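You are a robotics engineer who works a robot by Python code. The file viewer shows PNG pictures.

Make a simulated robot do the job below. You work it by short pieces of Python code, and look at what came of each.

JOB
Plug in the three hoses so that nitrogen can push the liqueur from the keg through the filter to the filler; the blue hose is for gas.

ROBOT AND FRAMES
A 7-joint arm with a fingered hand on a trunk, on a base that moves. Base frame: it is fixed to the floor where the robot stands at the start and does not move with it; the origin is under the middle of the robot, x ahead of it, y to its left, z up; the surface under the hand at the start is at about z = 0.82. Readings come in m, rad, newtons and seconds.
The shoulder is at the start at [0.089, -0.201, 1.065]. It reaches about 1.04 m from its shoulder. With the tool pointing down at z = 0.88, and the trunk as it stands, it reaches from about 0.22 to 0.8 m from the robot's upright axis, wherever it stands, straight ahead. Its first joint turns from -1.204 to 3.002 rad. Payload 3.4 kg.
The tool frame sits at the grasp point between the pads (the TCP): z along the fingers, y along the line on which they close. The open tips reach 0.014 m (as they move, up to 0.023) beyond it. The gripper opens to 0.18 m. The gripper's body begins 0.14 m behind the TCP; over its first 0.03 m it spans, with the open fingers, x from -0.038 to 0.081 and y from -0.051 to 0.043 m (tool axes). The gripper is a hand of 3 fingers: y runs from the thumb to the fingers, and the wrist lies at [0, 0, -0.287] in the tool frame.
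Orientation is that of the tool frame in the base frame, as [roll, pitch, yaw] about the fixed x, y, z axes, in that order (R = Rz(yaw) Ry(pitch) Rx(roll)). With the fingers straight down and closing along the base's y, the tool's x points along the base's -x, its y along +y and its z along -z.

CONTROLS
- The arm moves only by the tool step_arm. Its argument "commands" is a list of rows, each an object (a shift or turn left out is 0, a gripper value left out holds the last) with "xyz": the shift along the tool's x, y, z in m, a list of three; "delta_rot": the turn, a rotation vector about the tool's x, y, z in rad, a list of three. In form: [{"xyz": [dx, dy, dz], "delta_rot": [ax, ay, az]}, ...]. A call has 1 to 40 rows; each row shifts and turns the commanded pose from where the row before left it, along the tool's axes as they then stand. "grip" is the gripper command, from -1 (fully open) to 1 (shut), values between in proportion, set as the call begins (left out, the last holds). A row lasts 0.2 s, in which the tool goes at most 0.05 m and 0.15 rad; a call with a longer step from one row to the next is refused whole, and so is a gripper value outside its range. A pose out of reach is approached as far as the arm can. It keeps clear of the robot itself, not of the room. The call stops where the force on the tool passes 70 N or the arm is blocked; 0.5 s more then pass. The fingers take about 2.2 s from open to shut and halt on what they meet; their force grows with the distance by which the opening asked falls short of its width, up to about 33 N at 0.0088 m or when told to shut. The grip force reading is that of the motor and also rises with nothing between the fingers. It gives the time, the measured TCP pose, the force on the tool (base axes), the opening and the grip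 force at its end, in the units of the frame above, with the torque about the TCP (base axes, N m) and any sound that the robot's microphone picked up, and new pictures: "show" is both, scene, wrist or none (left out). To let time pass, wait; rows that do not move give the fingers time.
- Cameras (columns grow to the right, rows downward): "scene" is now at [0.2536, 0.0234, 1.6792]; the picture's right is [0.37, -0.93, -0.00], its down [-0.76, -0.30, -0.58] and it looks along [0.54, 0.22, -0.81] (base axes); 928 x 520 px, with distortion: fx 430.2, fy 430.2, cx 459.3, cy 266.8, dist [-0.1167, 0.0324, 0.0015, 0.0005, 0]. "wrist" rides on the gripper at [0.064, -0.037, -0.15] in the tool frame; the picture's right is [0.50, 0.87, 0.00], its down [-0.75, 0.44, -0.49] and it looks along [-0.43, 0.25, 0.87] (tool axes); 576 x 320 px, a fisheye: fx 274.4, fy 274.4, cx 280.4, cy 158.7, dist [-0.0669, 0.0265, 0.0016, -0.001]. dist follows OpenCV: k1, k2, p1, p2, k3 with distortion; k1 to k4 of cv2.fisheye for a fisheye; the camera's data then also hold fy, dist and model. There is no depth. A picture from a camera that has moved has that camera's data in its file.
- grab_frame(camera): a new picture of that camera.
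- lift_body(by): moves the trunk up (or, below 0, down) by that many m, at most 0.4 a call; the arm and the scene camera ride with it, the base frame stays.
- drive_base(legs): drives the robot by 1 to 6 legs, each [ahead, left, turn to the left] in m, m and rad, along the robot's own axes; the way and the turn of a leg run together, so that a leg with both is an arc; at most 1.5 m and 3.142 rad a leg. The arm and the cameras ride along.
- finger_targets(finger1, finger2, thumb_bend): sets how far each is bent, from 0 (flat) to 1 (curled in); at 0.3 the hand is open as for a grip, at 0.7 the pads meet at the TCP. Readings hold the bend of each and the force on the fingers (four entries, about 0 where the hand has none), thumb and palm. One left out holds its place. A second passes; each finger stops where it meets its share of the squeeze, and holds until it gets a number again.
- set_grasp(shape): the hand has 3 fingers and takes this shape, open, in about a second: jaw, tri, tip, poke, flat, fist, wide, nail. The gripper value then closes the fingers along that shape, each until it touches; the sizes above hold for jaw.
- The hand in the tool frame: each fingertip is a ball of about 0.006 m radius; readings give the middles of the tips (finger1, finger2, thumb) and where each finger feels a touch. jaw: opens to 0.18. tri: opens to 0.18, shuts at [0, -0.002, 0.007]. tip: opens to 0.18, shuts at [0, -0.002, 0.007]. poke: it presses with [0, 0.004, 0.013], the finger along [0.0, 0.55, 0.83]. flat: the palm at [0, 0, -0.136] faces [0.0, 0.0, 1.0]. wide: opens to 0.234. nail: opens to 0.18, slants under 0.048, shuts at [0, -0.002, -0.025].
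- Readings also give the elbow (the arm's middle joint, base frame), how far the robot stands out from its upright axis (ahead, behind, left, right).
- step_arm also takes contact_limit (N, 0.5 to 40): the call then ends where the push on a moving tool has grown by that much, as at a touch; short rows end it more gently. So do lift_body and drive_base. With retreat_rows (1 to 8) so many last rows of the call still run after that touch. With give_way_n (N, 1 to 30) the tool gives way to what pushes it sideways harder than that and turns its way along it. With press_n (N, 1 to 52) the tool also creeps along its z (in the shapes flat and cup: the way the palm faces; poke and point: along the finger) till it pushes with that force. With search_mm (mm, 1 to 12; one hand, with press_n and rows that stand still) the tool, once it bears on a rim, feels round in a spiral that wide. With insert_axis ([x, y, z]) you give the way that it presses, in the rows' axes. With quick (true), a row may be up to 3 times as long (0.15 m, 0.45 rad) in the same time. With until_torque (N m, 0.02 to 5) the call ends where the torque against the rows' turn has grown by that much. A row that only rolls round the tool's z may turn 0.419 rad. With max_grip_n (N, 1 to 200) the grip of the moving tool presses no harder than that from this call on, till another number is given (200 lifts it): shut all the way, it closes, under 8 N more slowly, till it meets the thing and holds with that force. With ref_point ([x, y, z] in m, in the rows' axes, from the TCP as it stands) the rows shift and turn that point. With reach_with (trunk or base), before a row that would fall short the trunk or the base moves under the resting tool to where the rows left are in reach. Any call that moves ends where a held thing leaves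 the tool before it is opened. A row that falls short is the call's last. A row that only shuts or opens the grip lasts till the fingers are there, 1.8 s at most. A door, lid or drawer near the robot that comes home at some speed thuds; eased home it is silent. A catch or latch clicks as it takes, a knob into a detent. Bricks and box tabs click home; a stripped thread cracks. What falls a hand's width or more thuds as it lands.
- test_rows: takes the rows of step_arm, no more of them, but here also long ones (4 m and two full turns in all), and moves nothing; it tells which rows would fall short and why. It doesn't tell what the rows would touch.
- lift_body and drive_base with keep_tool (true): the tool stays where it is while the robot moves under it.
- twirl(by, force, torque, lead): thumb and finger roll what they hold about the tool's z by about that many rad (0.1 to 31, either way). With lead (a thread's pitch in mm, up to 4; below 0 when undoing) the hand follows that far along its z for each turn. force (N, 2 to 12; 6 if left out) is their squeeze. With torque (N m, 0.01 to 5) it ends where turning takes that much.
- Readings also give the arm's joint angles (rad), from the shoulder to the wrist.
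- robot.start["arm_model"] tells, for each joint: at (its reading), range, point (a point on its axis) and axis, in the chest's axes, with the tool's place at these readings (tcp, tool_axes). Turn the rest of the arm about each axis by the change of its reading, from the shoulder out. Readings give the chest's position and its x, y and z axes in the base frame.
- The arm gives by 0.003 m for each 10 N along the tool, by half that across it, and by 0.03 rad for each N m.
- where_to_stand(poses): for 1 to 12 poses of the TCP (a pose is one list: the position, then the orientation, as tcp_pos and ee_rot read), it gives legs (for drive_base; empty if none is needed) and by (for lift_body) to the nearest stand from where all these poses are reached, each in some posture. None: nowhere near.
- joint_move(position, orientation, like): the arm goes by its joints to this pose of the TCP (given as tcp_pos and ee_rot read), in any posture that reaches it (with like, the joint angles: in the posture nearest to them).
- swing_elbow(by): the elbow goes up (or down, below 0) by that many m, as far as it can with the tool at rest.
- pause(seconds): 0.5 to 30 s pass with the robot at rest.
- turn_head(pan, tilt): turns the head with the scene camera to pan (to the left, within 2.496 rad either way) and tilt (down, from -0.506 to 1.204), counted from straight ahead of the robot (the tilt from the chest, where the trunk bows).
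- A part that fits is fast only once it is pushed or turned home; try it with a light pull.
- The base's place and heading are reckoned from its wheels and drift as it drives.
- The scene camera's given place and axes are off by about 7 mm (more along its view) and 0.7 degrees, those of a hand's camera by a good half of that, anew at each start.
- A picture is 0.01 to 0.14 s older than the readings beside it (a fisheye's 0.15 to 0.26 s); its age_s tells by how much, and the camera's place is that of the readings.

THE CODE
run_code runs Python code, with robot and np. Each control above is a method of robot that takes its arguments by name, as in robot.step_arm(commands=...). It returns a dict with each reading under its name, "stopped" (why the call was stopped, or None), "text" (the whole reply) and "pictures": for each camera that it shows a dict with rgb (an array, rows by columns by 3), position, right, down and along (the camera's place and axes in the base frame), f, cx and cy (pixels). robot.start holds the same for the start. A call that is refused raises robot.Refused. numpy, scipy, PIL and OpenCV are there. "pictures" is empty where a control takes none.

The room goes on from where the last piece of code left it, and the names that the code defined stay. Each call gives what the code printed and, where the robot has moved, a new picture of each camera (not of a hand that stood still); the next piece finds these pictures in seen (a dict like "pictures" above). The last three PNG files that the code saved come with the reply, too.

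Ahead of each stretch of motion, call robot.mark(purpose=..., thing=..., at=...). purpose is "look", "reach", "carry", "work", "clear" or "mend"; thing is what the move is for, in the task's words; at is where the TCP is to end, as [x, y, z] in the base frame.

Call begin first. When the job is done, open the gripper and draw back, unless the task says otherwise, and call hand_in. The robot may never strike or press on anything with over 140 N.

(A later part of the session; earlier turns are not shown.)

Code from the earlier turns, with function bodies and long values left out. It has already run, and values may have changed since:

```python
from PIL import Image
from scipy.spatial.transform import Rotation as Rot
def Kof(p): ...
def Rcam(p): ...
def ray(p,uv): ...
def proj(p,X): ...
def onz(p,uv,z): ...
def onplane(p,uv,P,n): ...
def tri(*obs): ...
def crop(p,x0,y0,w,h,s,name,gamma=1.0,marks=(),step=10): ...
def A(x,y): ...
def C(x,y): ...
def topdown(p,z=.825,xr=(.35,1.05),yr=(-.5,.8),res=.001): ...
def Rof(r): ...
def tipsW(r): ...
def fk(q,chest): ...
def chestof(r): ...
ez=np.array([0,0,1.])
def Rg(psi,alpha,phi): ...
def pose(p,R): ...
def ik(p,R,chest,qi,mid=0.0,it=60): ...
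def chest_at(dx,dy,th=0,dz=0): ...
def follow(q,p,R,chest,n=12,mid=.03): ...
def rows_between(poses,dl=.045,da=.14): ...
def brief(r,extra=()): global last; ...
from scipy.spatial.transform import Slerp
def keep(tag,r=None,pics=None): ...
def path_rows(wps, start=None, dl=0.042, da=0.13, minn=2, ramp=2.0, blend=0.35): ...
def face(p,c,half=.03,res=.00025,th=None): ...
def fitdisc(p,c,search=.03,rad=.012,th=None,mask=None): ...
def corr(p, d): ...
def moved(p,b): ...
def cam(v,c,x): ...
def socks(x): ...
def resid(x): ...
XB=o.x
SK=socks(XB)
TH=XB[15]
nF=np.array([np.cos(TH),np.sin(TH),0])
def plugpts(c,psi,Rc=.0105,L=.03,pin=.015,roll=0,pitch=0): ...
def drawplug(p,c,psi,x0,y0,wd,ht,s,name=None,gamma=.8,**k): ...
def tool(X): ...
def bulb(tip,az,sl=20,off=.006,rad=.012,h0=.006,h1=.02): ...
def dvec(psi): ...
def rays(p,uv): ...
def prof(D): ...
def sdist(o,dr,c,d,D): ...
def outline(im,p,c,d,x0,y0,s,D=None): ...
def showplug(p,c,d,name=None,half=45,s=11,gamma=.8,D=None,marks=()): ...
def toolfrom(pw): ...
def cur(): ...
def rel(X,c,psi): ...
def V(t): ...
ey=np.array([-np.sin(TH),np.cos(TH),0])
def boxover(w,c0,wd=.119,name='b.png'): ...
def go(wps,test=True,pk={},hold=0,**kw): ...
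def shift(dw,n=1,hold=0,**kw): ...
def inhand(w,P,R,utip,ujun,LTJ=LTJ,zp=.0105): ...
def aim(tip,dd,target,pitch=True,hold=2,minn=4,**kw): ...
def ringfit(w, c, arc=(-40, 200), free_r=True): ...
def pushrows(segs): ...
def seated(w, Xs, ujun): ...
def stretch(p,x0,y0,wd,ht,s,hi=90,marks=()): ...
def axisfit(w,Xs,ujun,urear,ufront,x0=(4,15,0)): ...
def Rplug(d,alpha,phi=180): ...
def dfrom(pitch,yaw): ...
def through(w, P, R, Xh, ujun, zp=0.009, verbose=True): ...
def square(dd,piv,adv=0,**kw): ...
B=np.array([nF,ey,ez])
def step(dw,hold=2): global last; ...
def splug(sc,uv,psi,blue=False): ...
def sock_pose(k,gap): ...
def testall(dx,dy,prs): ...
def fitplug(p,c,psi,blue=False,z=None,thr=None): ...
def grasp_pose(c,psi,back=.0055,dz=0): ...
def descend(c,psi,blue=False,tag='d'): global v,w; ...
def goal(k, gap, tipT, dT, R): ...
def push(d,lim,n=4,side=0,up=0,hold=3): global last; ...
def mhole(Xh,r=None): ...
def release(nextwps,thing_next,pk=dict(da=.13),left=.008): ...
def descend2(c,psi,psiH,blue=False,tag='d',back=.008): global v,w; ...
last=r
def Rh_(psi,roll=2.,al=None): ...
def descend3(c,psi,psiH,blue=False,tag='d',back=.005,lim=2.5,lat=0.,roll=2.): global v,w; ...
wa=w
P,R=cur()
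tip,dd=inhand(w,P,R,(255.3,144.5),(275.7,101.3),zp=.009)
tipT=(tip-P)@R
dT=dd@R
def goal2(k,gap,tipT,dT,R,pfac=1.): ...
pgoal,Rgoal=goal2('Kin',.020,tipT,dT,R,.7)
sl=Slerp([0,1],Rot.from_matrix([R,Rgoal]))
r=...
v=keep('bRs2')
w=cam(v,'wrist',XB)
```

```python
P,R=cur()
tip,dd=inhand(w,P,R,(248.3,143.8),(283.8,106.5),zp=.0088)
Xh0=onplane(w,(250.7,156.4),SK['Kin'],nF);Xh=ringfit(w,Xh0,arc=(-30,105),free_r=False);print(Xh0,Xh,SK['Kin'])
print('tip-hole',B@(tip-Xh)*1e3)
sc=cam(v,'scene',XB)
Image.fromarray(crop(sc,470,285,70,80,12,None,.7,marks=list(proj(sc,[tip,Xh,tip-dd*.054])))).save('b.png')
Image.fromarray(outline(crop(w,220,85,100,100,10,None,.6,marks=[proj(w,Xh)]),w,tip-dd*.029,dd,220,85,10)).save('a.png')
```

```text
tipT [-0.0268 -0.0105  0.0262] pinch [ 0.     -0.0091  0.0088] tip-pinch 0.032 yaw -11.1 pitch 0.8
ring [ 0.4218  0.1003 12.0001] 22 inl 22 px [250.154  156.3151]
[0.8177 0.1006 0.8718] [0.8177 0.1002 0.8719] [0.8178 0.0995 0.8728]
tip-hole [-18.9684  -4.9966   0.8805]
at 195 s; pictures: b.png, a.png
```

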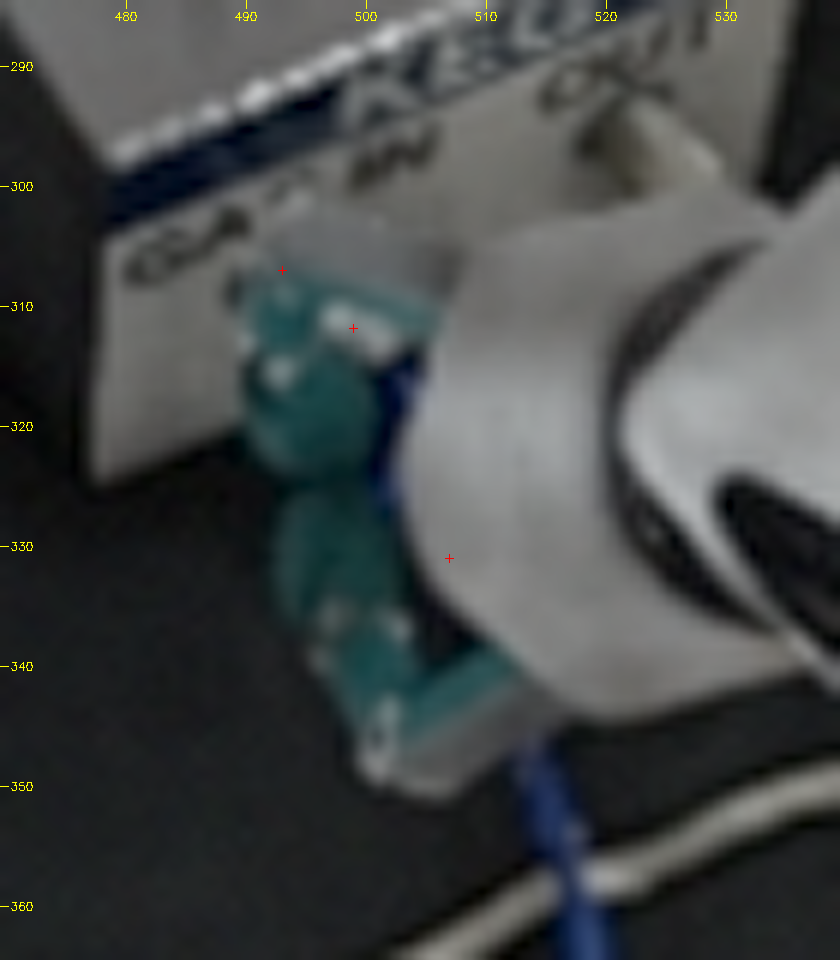

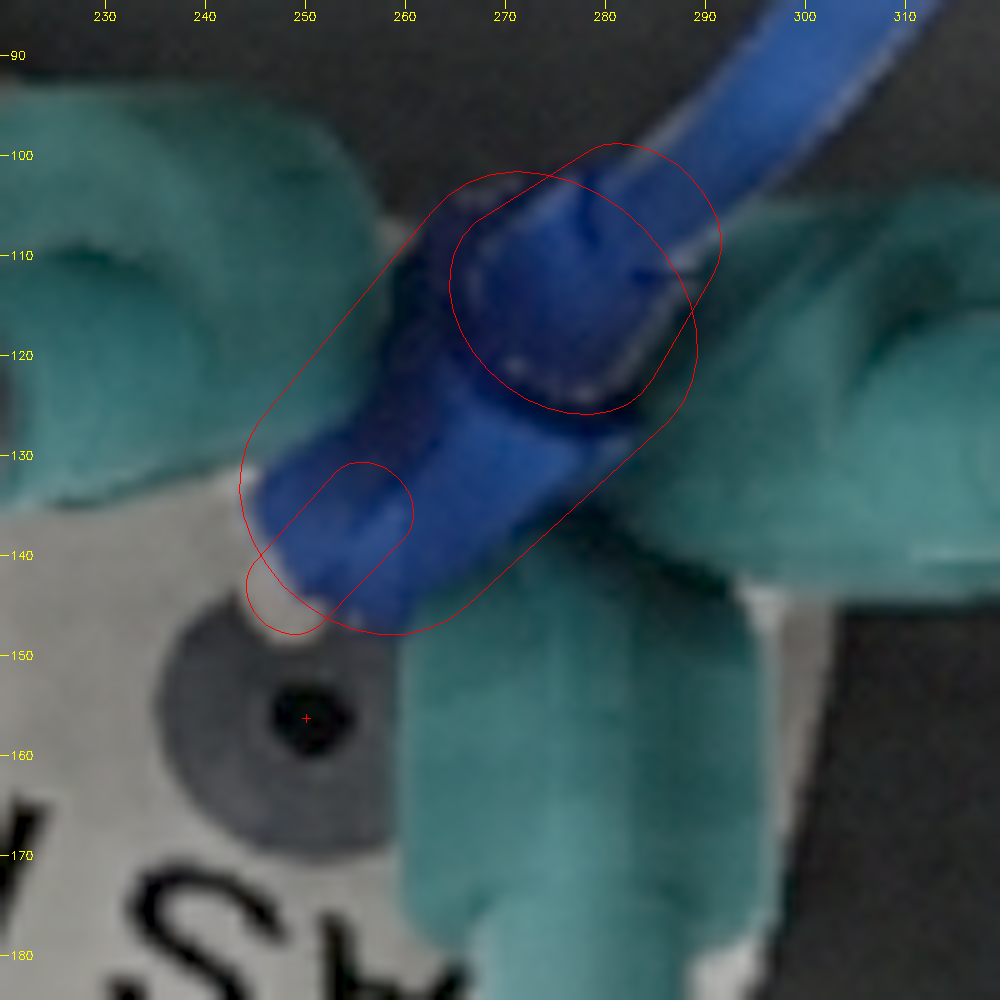

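```python
robot.mark(purpose="work",thing="blue hose plug into KEG GAS IN",at=[float(x) for x in P+nF*.033])
r=aim(tip,dd,Xh-nF*.004,hold=3)
v=keep('bRs3');w=cam(v,'wrist',XB);P,R=cur()
Xh2=ringfit(w,Xh,arc=(-30,105),free_r=False);print(B@(Xh2-Xh)*1e3)
Image.fromarray(crop(w,220,85,100,100,10,None,.6,marks=[proj(w,Xh2)])).save('a.png')
```

```text
{'stopped': None, 't': 196.9, 'tcp_pos': [0.7766, 0.1076, 0.8822], 'ee_rot': [3.092, 0.583, -3.098], 'force': [-0.2, 0.0, -0.4], 'torque': [-0.01, 0.0, -0.01], 'finger_gap': 0.0109, 'gripper_force': 6.4, 'bend': [0.7, 0.69, 0.64], 'finger forces': [4.1, 2.6, 0.0, 0.0, 5.9, 0.0], 'fingertips': [[0.0046, 0.0039, 0.0079], [-0.0076, 0.0034, 0.0083], [0.0003, -0.0211, 0.0075]], 'joint angles': [1.063, 1.012, -0.353, 1.702, -2.047, 1.573, 1.831]}
  + mean force [0.49, -0.08, -0.35]
  + touch [[0.0044, -0.0008, 0.0071], [-0.0067, -0.0001, 0.011], [0.0, -0.0166, 0.0083]]
  + joints allow a turn about the tool's z of [1.571, -4.887]
rows 5 err mm [ 0.2407 -0.129   2.603 ] deg [ 0.2611 -0.3382  0.0974]
ring [ 0.4767 -0.2052 12.    ] 22 inl 17 px [246.3248 144.8614]
[-0.     -0.4767 -0.2052]
at 197 s; pictures: scene, wrist, a.png
```

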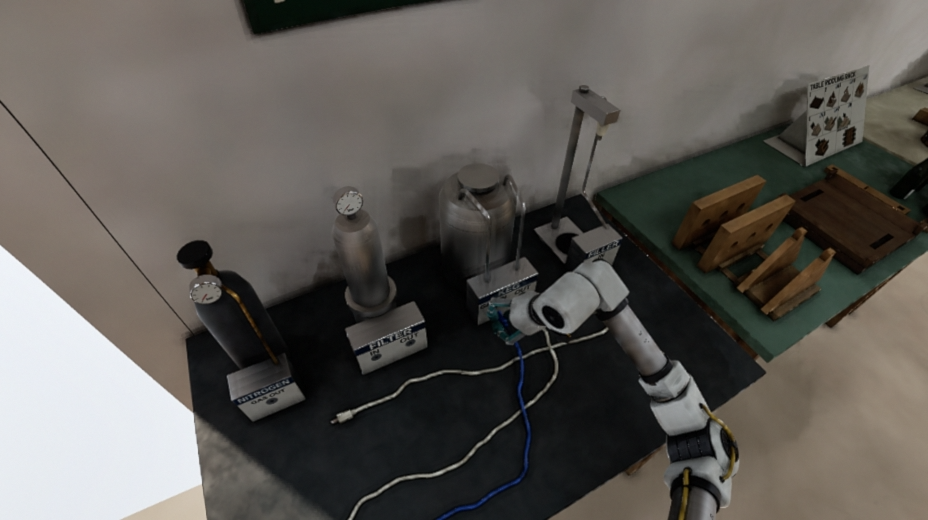

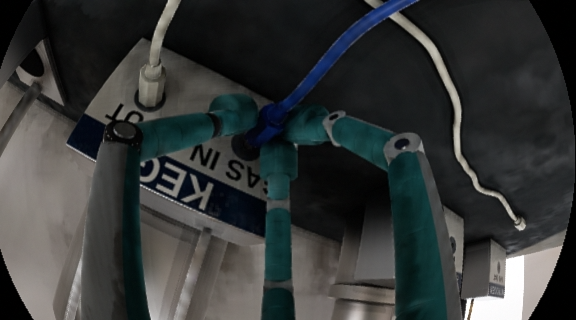

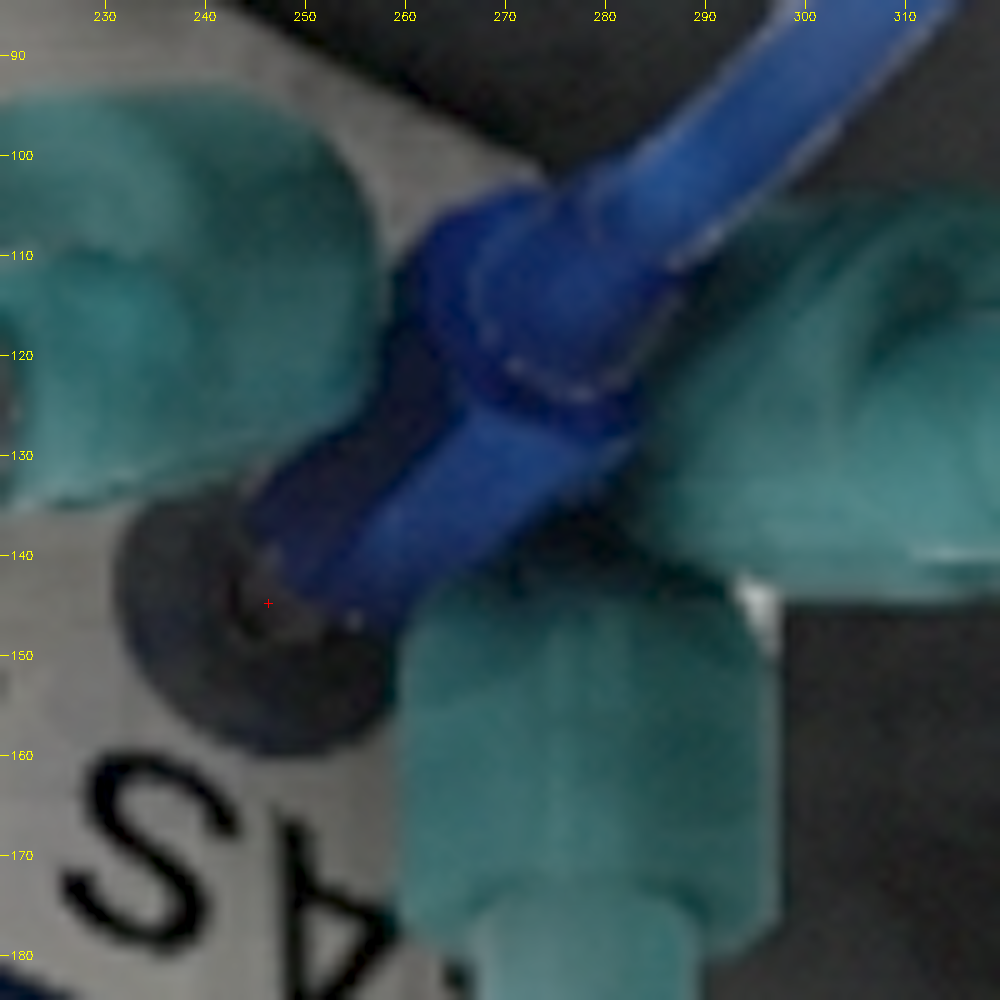

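```python
Xh2=ringfit(w,Xh2,arc=(-50,130),free_r=False)
tip,dd=inhand(w,P,R,(248.3,143.8),(283.8,106.5),zp=.0088)
print('tip-hole',B@(tip-Xh2)*1e3)
Image.fromarray(stretch(w,226,122,45,45,22,hi=90,marks=[proj(w,Xh2),proj(w,tip)])).save('a.png')
```

```text
ring [-0.058  0.137 12.   ] 29 inl 21 px [246.3376 145.0504]
tipT [-0.0268 -0.0105  0.0262] pinch [ 0.     -0.0091  0.0088] tip-pinch 0.032 yaw 0.1 pitch 0.2
tip-hole [-3.785   0.2378  0.5559]
at 197 s; pictures: a.png
```

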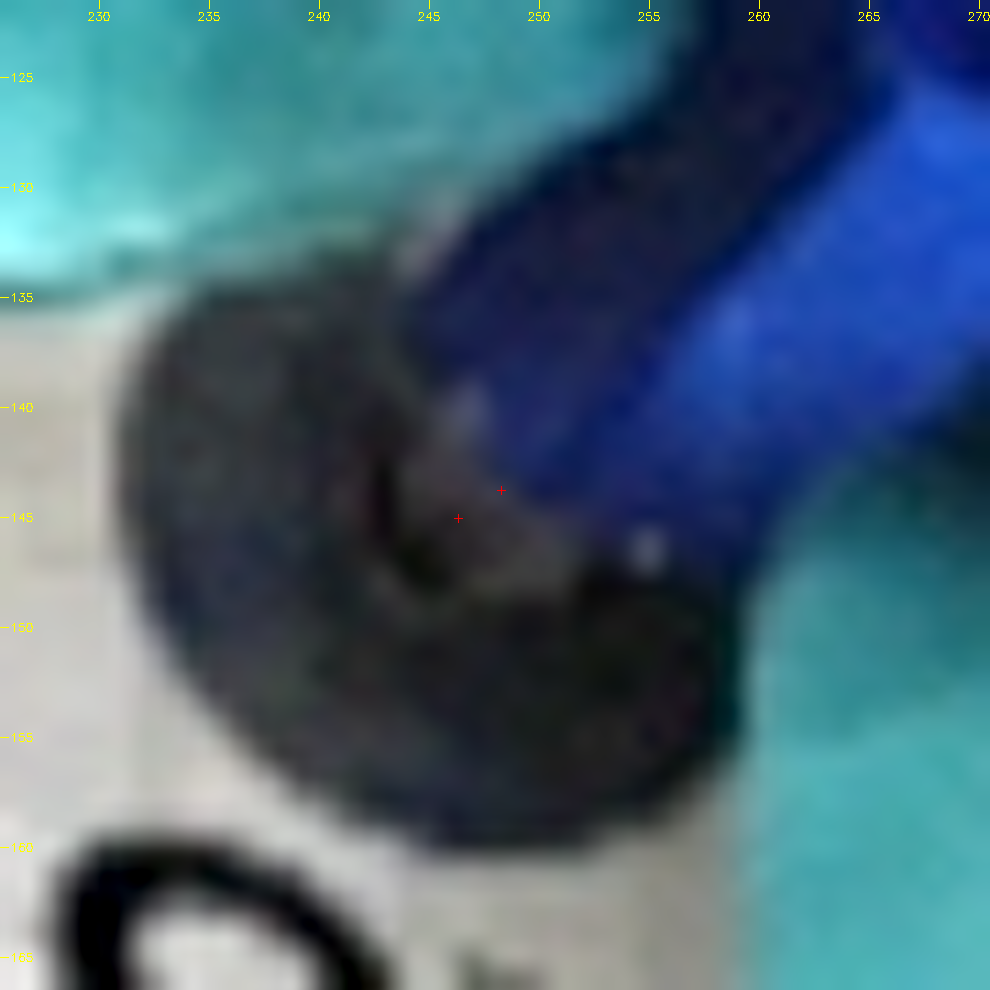

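```python
Pa=np.array(last['tcp_pos'])
r=robot.step_arm(commands=pushrows([(-ey*.0002-ez*.0005+nF*.002,1),(nF*.011,6)])+[{'xyz':[0,0,0]}]*3,contact_limit=3);brief(r)
print('pos',B@(np.array(r['tcp_pos'])-Pa)*1e3,'F',B@np.array(r.get('mean force',r['force'])))
v=keep('bRs4');w=cam(v,'wrist',XB);P,R=cur()
Xh3=ringfit(w,Xh2,arc=(-30,110),free_r=False);print(B@(Xh3-Xh2)*1e3,'hole-TCP',B@(Xh3-P)*1e3);mhole(Xh3)
Image.fromarray(crop(w,220,85,100,100,10,None,.6,marks=[proj(w,Xh3)])).save('a.png')
```

```text
{'stopped': "stopped in row 8: the force on the tool changed by as much as was asked; the commanded pose now lies on the row's line, as far along as the tool got", 't': 199.0, 'tcp_pos': [0.7856, 0.1073, 0.8788], 'ee_rot': [3.098, 0.576, -3.096], 'force': [-1.5, -0.9, -0.4], 'torque': [0.02, -0.02, -0.03], 'finger_gap': 0.0109, 'gripper_force': 6.4, 'bend': [0.7, 0.7, 0.63], 'finger forces': [4.1, 2.6, 0.0, 0.0, 6.0, 0.1], 'fingertips': [[0.006, 0.0051, 0.0075], [-0.0061, 0.0042, 0.0085], [0.0003, -0.0211, 0.0075]], 'joint angles': [1.091, 0.99, -0.37, 1.667, -2.068, 1.58, 1.815]}
  + touch [[0.0053, 0.0003, 0.0074], [-0.0052, -0.0004, 0.0113], [0.0001, -0.0172, 0.0084]]
  + joints allow a turn about the tool's z of [1.571, -4.887]
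  + stopped in row 8 the force on the tool changed by as much as was asked; the commanded pose now lies on the row's line, as far along as the tool got
pos [ 8.9892 -0.5332 -3.4   ] F [-1.5228 -0.8608 -0.4   ]
ring [-0.2127  0.4573 11.9999] 24 inl 16 px [251.8135 142.1131]
[-0.      0.2127  0.4573] hole-TCP [31.9661 -7.7595 -7.1529]
M about hole [ 0.022 -0.043  0.01 ]
at 199 s; pictures: scene, wrist, a.png
```

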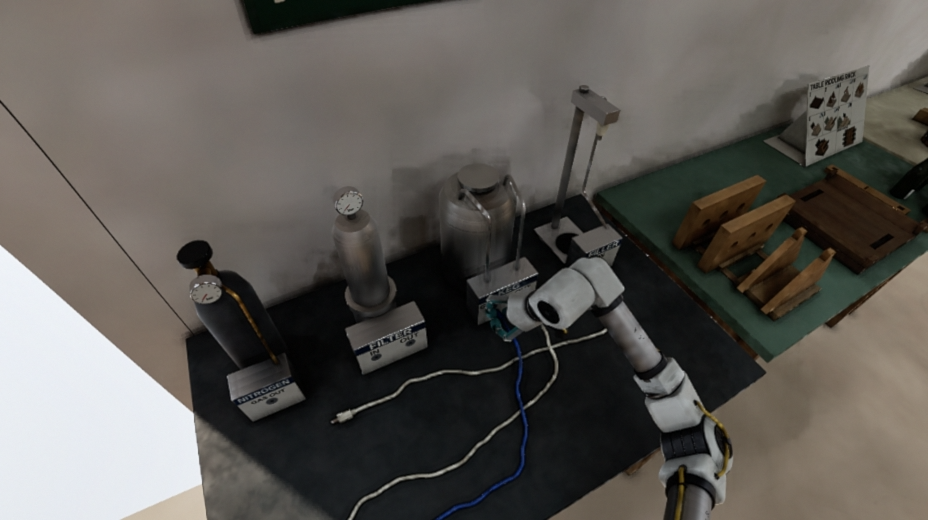

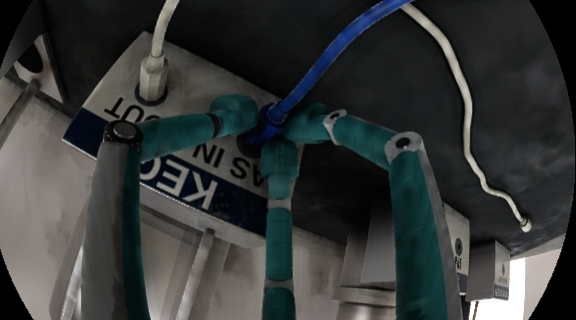

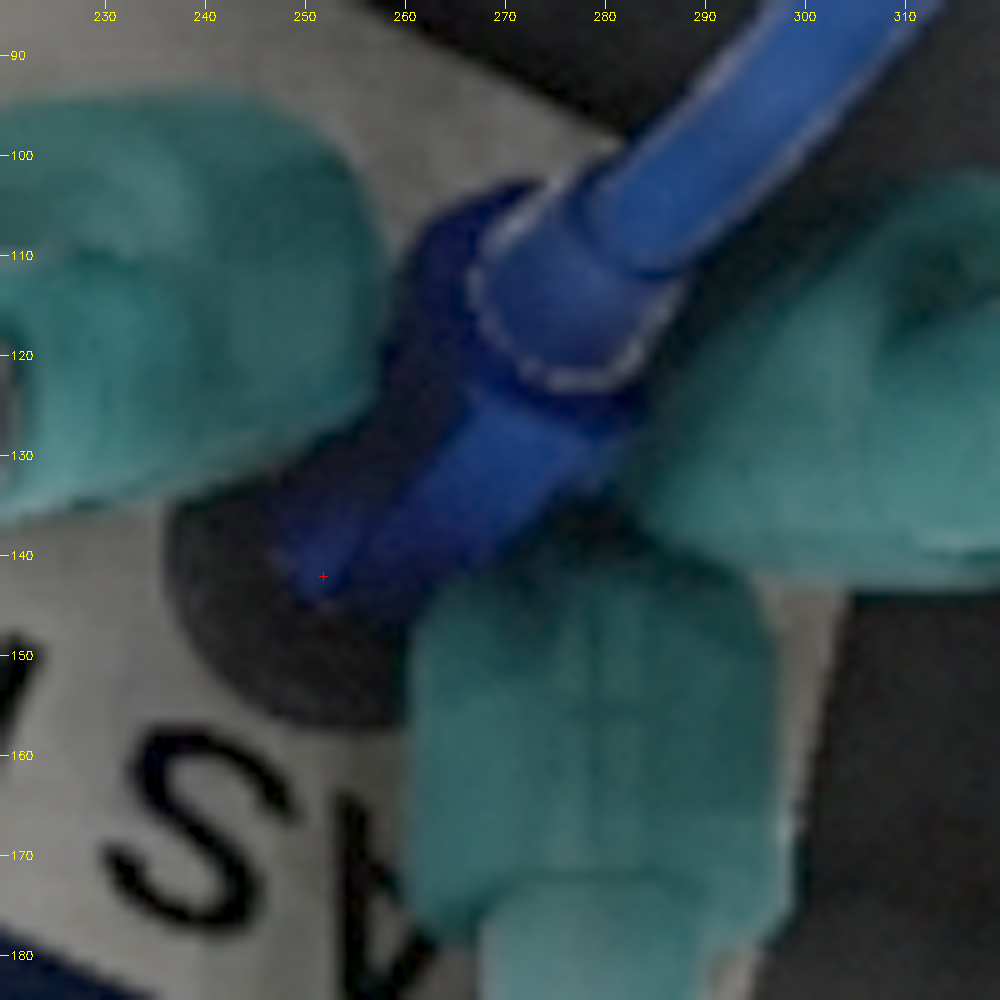

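```python
through(w,P,R,Xh3,(283.9,106.2),zp=.0088);seated(w,Xh3,(283.9,106.2))
r=push(.0065,4,n=4,side=-.0003,hold=3);mhole(Xh3);print(r.get('touch'))
v=keep('bRs5');w=cam(v,'wrist',XB);P,R=cur()
Xh4=ringfit(w,Xh3,arc=(-30,100),free_r=False);print(B@(Xh4-Xh3)*1e3,'hole-TCP',B@(Xh4-P)*1e3)
Image.fromarray(crop(w,220,85,100,100,10,None,.6,marks=[proj(w,Xh4)])).save('a.png')
```

```text
pinch [ 0.     -0.0087  0.0088] depth mm 5.9 yaw 0.9 pitch 1.2 pinch-hole 26.8
junction 49.2 mm before the face (home = 38.5), -1.1 mm to the left
pos [10.3 -2.1 -3.4] F [ 1.7  0.1 -0.6] T [0.0, -0.04, 0.01] ff [4.1, 2.6, 0.0, 0.0, 6.0, 0.0] tips [[6.0, 5.1, 7.5], [-5.9, 3.9, 8.4], [0.3, -21.1, 7.5]] stopped in row 4: the force on the tool changed by as much as was asked; the commanded pose now lies on the row's line, as far along as the tool got None
M about hole [-0.005 -0.047 -0.003]
[[0.0047, -0.0005, 0.0068], [-0.0059, 0.0001, 0.012], [-0.0002, -0.0168, 0.0087]]
ring [ 0.0945  0.1078 12.    ] 20 inl 15 px [253.4852 140.875 ]
[ 0.     -0.0945  0.1078] hole-TCP [28.6365 -7.7457 -6.6171]
at 200 s; pictures: scene, wrist, a.png
```

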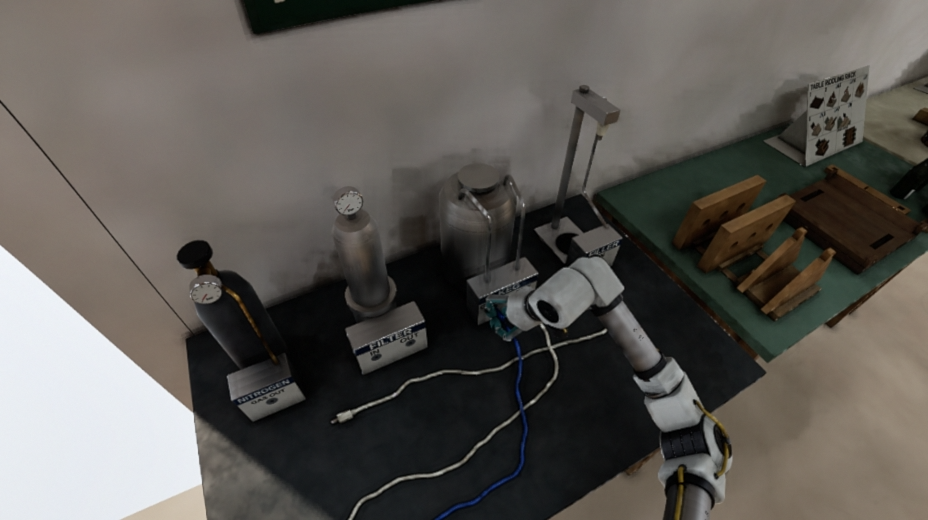

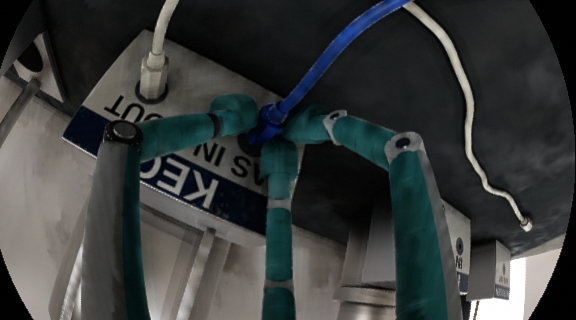

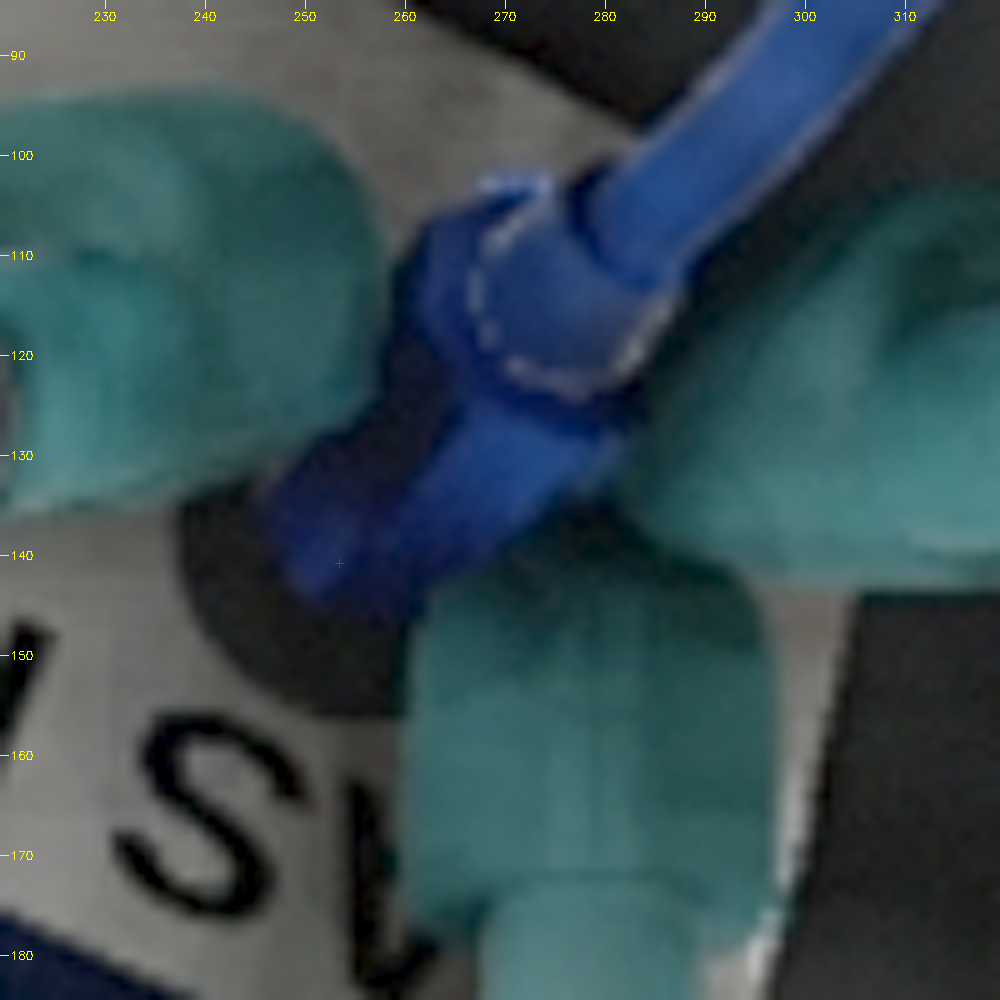

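```python
through(w,P,R,Xh4,(283.9,106.2),zp=.0088);seated(w,Xh4,(283.9,106.2))
def rows_abs(pts):
    # rows through offsets (B axes, m) from the commanded pose, orientation kept
    R=Rof(last);rows=[];p0=np.zeros(3)
    for p in pts:
        p=np.array(p,float);rows.append({'xyz':[float(x) for x in R.T@(B.T@(p-p0))]});p0=p
    return rows
def slipback(back,down,left=.0025,endleft=0.):
    r=robot.finger_targets(thumb_bend=.60);brief(r)
    pts=[(-.0005,left,0),(-back*.5,left,-down*.5),(-back,left*.7,-down),(-back,endleft,-down)]
    Pq=np.array(last['tcp_pos'])
    r=robot.step_arm(commands=rows_abs(pts)+[{'xyz':[0,0,0]}]*2);brief(r);print('moved',B@(np.array(r['tcp_pos'])-Pq)*1e3);return r
r=slipback(.007,.0015)
v=keep('bRs6');w=cam(v,'wrist',XB);P,R=cur()
Xh5=ringfit(w,Xh4,arc=(-60,110),free_r=False);print(B@(Xh5-Xh4)*1e3,'hole-TCP',B@(Xh5-P)*1e3)
Image.fromarray(crop(w,220,85,100,100,10,None,.6,marks=[proj(w,Xh5)])).save('a.png')
```

```text
pinch [ 0.     -0.0085  0.0088] depth mm 9.8 yaw 0.8 pitch 2.6 pinch-hole 23.5
junction 46.4 mm before the face (home = 38.5), -1.3 mm to the left
{'stopped': None, 't': 201.6, 'tcp_pos': [0.7866, 0.1073, 0.8799], 'ee_rot': [3.098, 0.573, -3.096], 'force': [-0.3, 0.5, -0.3], 'torque': [-0.02, -0.04, 0.01], 'finger_gap': 0.016, 'gripper_force': 0.4, 'bend': [0.7, 0.7, 0.61], 'finger forces': [1.6, 0.1, 0.0, 0.0, 0.1, 0.0], 'fingertips': [[0.0059, 0.0027, 0.0082], [-0.0059, 0.0039, 0.0084], [0.0, -0.0275, 0.0069]], 'joint angles': [1.093, 0.988, -0.372, 1.665, -2.068, 1.58, 1.813]}
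  + mean force [0.3, 1.12, -0.51]
  + touch [[0.0024, -0.0015, 0.0068], None, None]
{'stopped': None, 't': 203.4, 'tcp_pos': [0.7803, 0.1065, 0.8783], 'ee_rot': [3.098, 0.573, -3.096], 'force': [-1.2, 0.8, 0.5], 'torque': [-0.02, -0.01, -0.01], 'finger_gap': 0.0172, 'gripper_force': 0.8, 'bend': [0.7, 0.7, 0.6], 'finger forces': [1.4, 0.0, 0.0, 0.0, 0.0, 0.0], 'fingertips': [[0.0066, 0.003, 0.0082], [-0.0057, 0.0028, 0.0072], [0.0, -0.0275, 0.0069]], 'joint angles': [1.075, 1.002, -0.365, 1.684, -2.059, 1.574, 1.822]}
  + mean force [0.09, 0.83, 0.1]
  + touch [[0.0029, 0.0005, 0.0079], None, None]
  + joints allow a turn about the tool's z of [1.571, -4.887]
moved [-6.3186 -0.6364 -1.6   ]
ring [ 0.2427 -1.7593 12.0002] 28 inl 21 px [248.5666 146.2348]
[-0.     -0.2427 -1.7593] hole-TCP [37.3708 -7.7496 -6.2194]
at 203 s; pictures: scene, wrist, a.png
```

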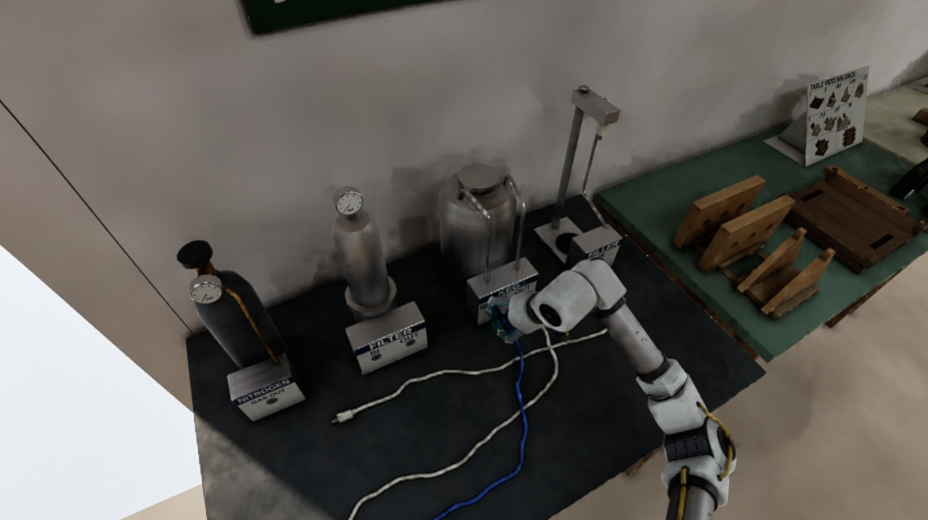

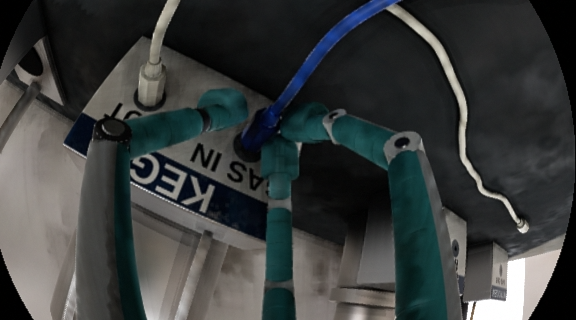

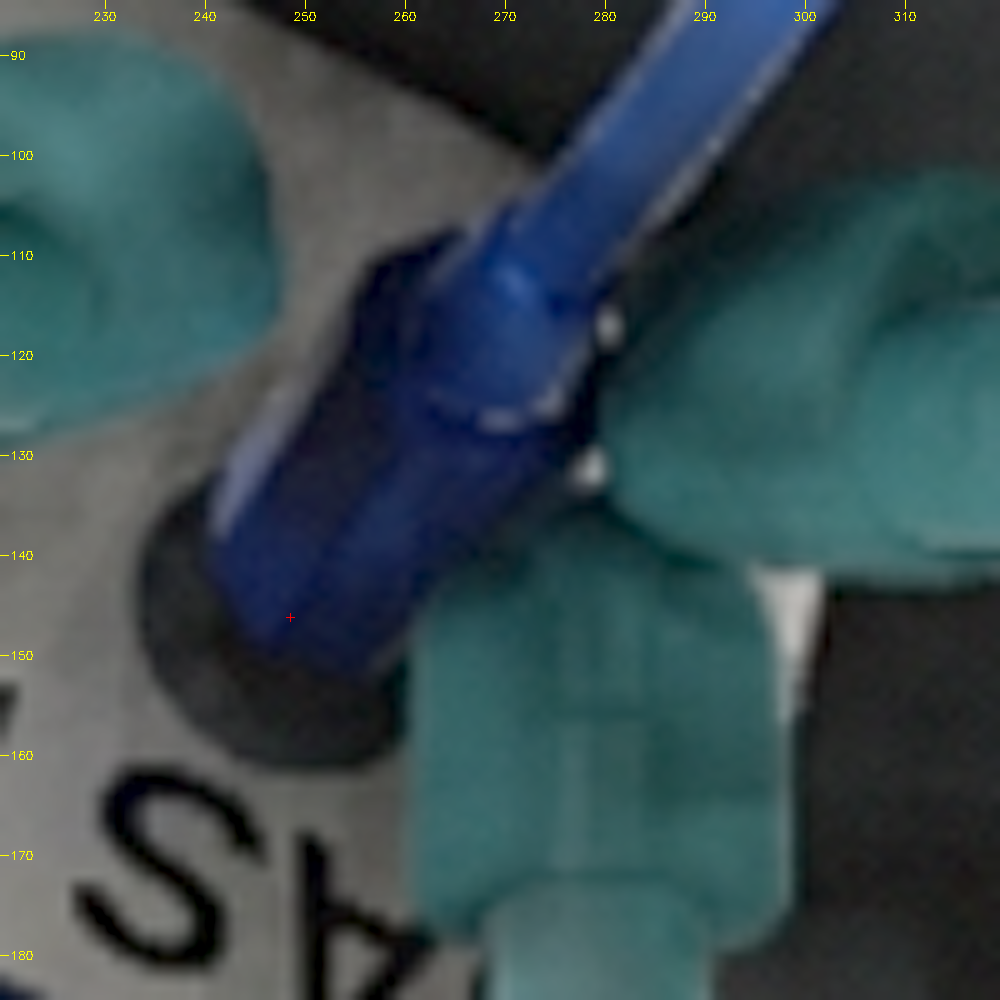

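```python
def pinchpos(w,Xh,uj):
    P,R=cur();s,lat=seated(w,Xh,uj)
    J=Xh-nF*s+ey*lat;d=(Xh-J)/np.linalg.norm(Xh-J);c=J+d*.025
    a=(Xh-P)@R;b=(J-P)@R;m=b+(a-b)*(0-b[0])/(a[0]-b[0]);bc=(c-(P+R@m))@d;print('axis at x=0',m,'behind centre',bc);return m,bc
m,bc=pinchpos(w,Xh5,(275,110.5))
if .008<bc<.0135:
    r=robot.finger_targets(thumb_bend=.69);brief(r);mhole(Xh5)
    v=keep('bRs7');w=cam(v,'wrist',XB);P,R=cur()
    Xh6=ringfit(w,Xh5,arc=(-30,110),free_r=False);print(B@(Xh6-Xh5)*1e3,'hole-TCP',B@(Xh6-P)*1e3)
    Image.fromarray(crop(w,220,85,100,100,10,None,.6,marks=[proj(w,Xh6)])).save('a.png')
```

```text
junction 48.7 mm before the face (home = 38.5), -3.5 mm to the left
axis at x=0 [ 0.     -0.0105  0.007 ] behind centre 0.009427446701225221
{'stopped': None, 't': 204.4, 'tcp_pos': [0.7791, 0.1041, 0.8776], 'ee_rot': [3.101, 0.574, -3.097], 'force': [-1.9, -1.9, 0.8], 'torque': [-0.04, 0.01, 0.01], 'finger_gap': 0.0052, 'gripper_force': 16.4, 'bend': [0.69, 0.68, 0.69], 'finger forces': [5.0, 10.1, 0.0, 0.0, 18.4, 0.1], 'fingertips': [[0.0069, 0.0051, 0.0097], [-0.0076, 0.0082, 0.0086], [0.0004, -0.0141, 0.01]], 'joint angles': [1.077, 1.004, -0.365, 1.684, -2.059, 1.578, 1.822]}
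  + mean force [-1.91, -0.99, -0.03]
  + touch [[0.0072, 0.003, 0.0095], [-0.0086, 0.0055, 0.0148], [0.0003, -0.0109, 0.0097]]
M about hole [-0.033 -0.004  0.057]
ring [-0.6478  1.0057 12.0001] 23 inl 20 px [250.5153 148.3344]
[-0.      0.6478  1.0057] hole-TCP [38.0846 -5.8482 -5.8346]
at 204 s; pictures: scene, wrist, a.png
```

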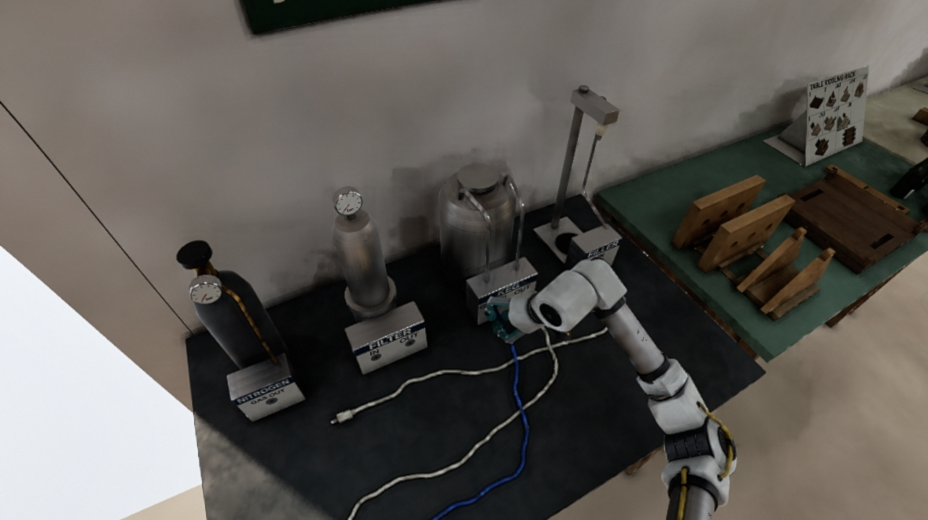

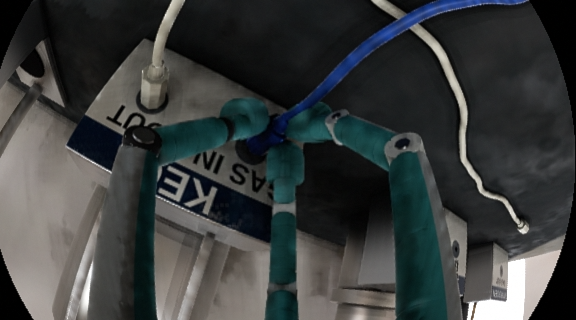

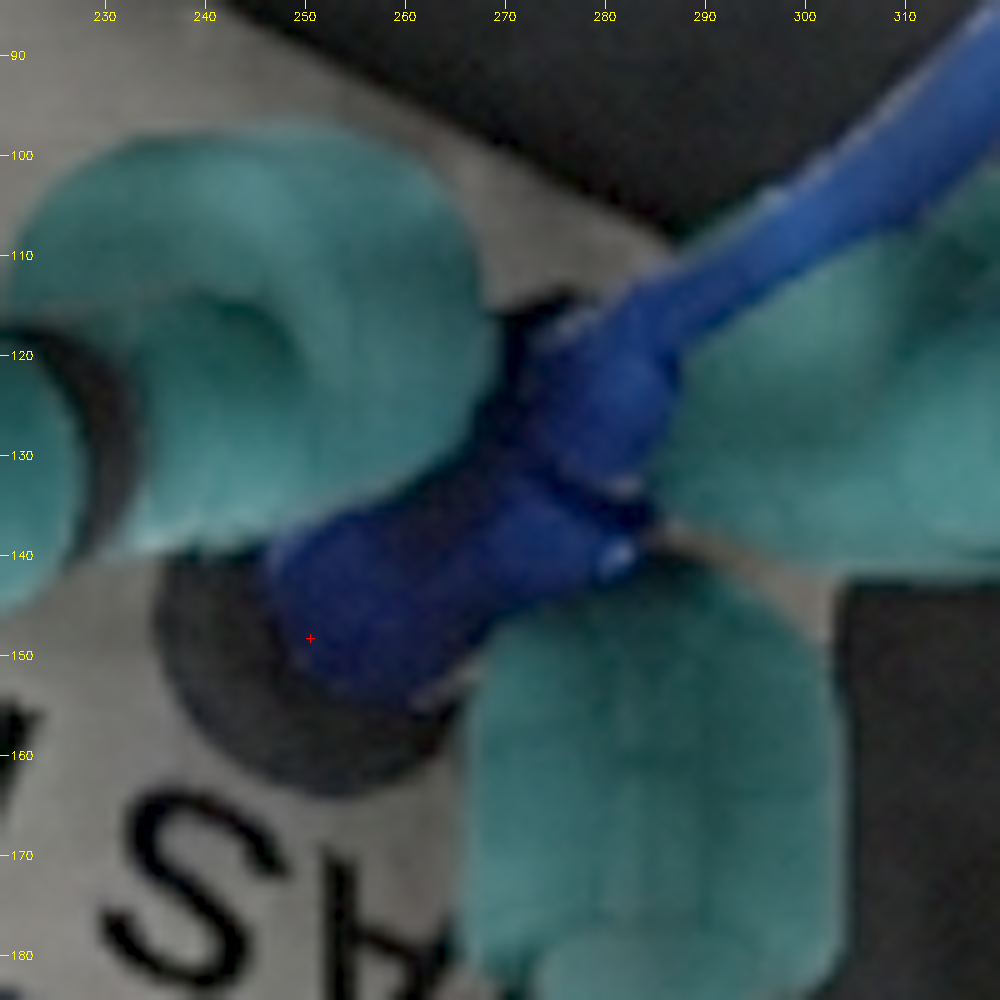

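```python
s,lat=seated(w,Xh6,(285.3,117.3))
for zp in (.006,.007,.008): through(w,P,R,Xh6,(285.3,117.3),zp=zp)
Pa=np.array(last['tcp_pos'])
r=robot.step_arm(commands=rows_abs([(.001,-.002,0),(.003,-.0025,0),(.005,-.0025,0),(.007,-.0025,0)])+[{'xyz':[0,0,0]}]*3,contact_limit=12);brief(r);mhole(Xh6)
print('pos',B@(np.array(r['tcp_pos'])-Pa)*1e3,'F',B@np.array(r.get('mean force',r['force'])))
v=keep('bRs8');w=cam(v,'wrist',XB);P,R=cur()
Xh7=ringfit(w,Xh6,arc=(-30,110),free_r=False);print(B@(Xh7-Xh6)*1e3,'hole-TCP',B@(Xh7-P)*1e3)
Image.fromarray(crop(w,220,85,100,100,10,None,.6,marks=[proj(w,Xh7)])).save('a.png')
```

```text
junction 49.0 mm before the face (home = 38.5), 1.8 mm to the left
pinch [ 0.     -0.0051  0.006 ] depth mm 3.9 yaw -1.7 pitch -1.0 pinch-hole 34.7
pinch [ 0.     -0.0048  0.007 ] depth mm 5.4 yaw -2.3 pitch 0.4 pinch-hole 34.1
pinch [ 0.     -0.0045  0.008 ] depth mm 6.7 yaw -2.9 pitch 1.8 pinch-hole 33.6
{'stopped': "stopped in row 7: the force on the tool changed by as much as was asked; the commanded pose now lies on the row's line, as far along as the tool got", 't': 206.3, 'tcp_pos': [0.7804, 0.1034, 0.879], 'ee_rot': [3.101, 0.562, -3.095], 'force': [-8.6, -1.2, 2.0], 'torque': [-0.02, 0.02, 0.06], 'finger_gap': 0.0051, 'gripper_force': 19.8, 'bend': [0.69, 0.68, 0.69], 'finger forces': [8.0, 13.6, 0.0, 0.0, 19.1, 0.0], 'fingertips': [[0.0069, 0.0051, 0.0097], [-0.0076, 0.0082, 0.0086], [-0.0001, -0.0131, 0.0106]], 'joint angles': [1.093, 0.993, -0.372, 1.662, -2.058, 1.59, 1.806]}
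  + mean force [-13.11, -0.89, 1.79]
  + touch [[0.0054, 0.0046, 0.0126], [-0.0082, 0.0054, 0.0143], [-0.0003, -0.0109, 0.0114]]
  + joints allow a turn about the tool's z of [1.571, -4.887]
  + stopped in row 7 the force on the tool changed by as much as was asked; the commanded pose now lies on the row's line, as far along as the tool got
M about hole [-0.008 -0.01   0.134]
pos [ 1.2814 -0.7335  1.4   ] F [-13.1287  -0.5499   1.79  ]
ring [ 0.7442  0.294  12.    ] 24 inl 16 px [251.8186 146.3794]
[-0.     -0.7442  0.294 ] hole-TCP [35.3607 -5.8273 -6.6116]
at 206 s; pictures: scene, wrist, a.png
```

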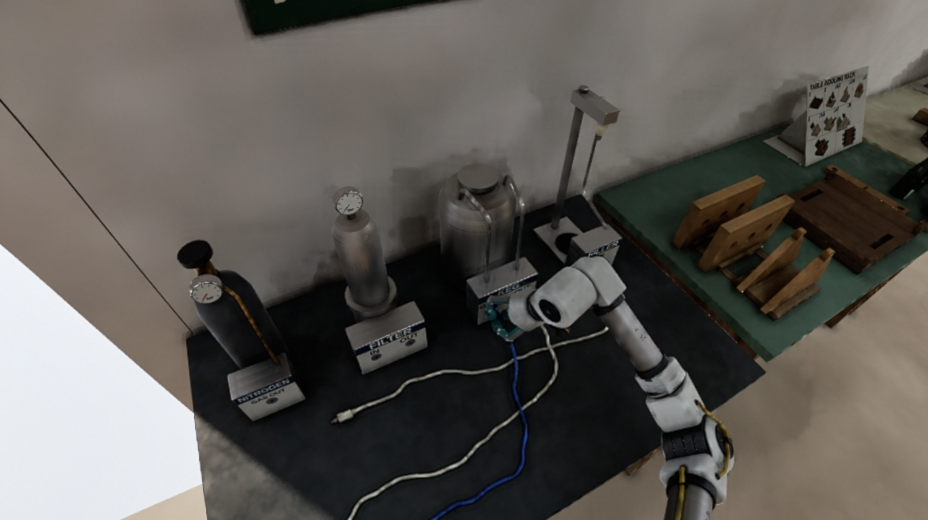

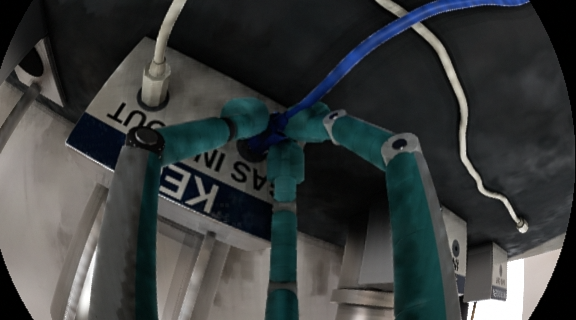

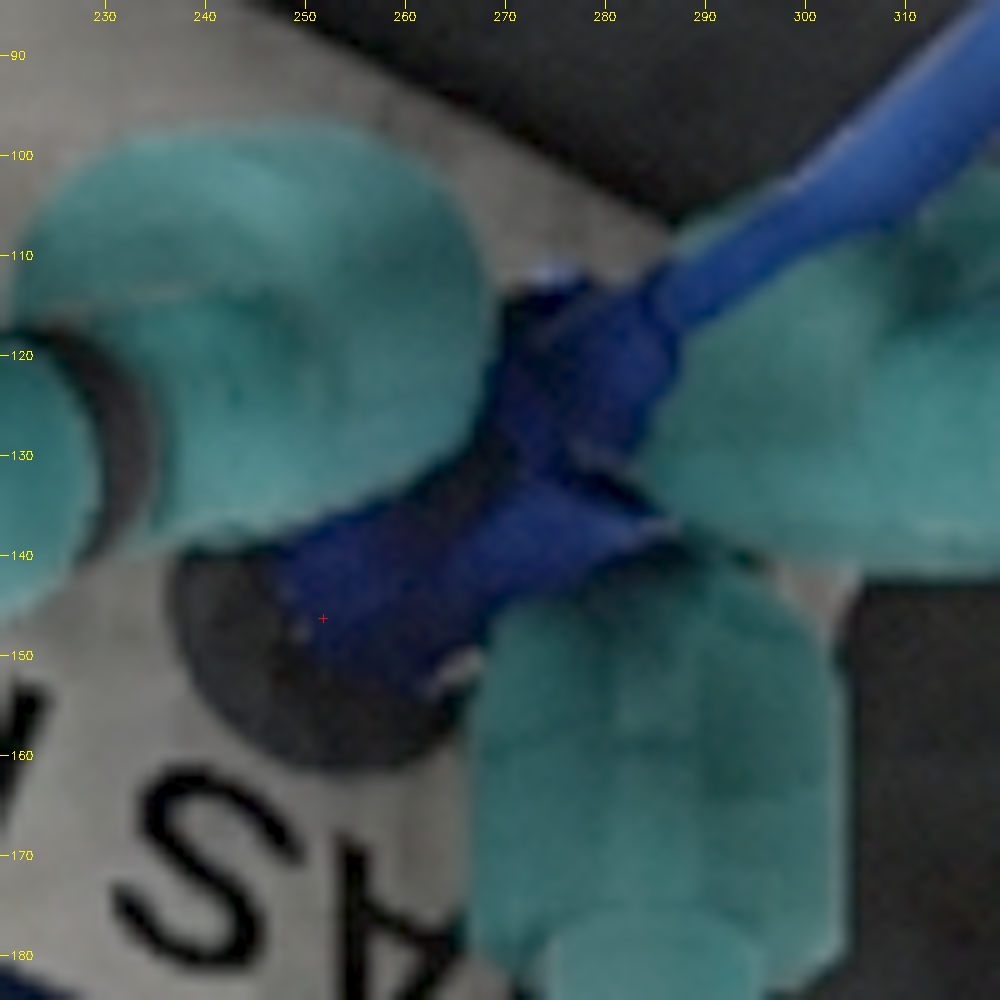

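```python
r=push(.001,10,n=3,side=-.004,up=.0005,hold=3);mhole(Xh7);print(r.get('touch'))
v=keep('bRs9');w=cam(v,'wrist',XB);P,R=cur()
Xh8=ringfit(w,Xh7,arc=(-30,110),free_r=False);print(B@(Xh8-Xh7)*1e3,'hole-TCP',B@(Xh8-P)*1e3)
Image.fromarray(crop(w,220,85,100,100,10,None,.6,marks=[proj(w,Xh8)])).save('a.png')
```

```text
pos [ 3.9 -3.1  1.5] F [-3.4  2.7  0.3] T [0.04, 0.03, 0.15] ff [6.0, 14.9, 0.0, 0.0, 15.3, 0.0] tips [[8.8, 4.5, 8.1], [-5.0, 7.9, 8.3], [0.3, -13.5, 8.0]] None None
M about hole [0.022 0.015 0.066]
[[0.0072, 0.004, 0.0121], [-0.0052, 0.0045, 0.0145], [-0.0001, -0.0112, 0.0078]]
ring [ 0.6176 -0.207  12.    ] 22 inl 16 px [255.5549 147.0881]
[ 0.     -0.6176 -0.207 ] hole-TCP [34.1301 -3.2773 -6.5238]
at 208 s; pictures: scene, wrist, a.png
```

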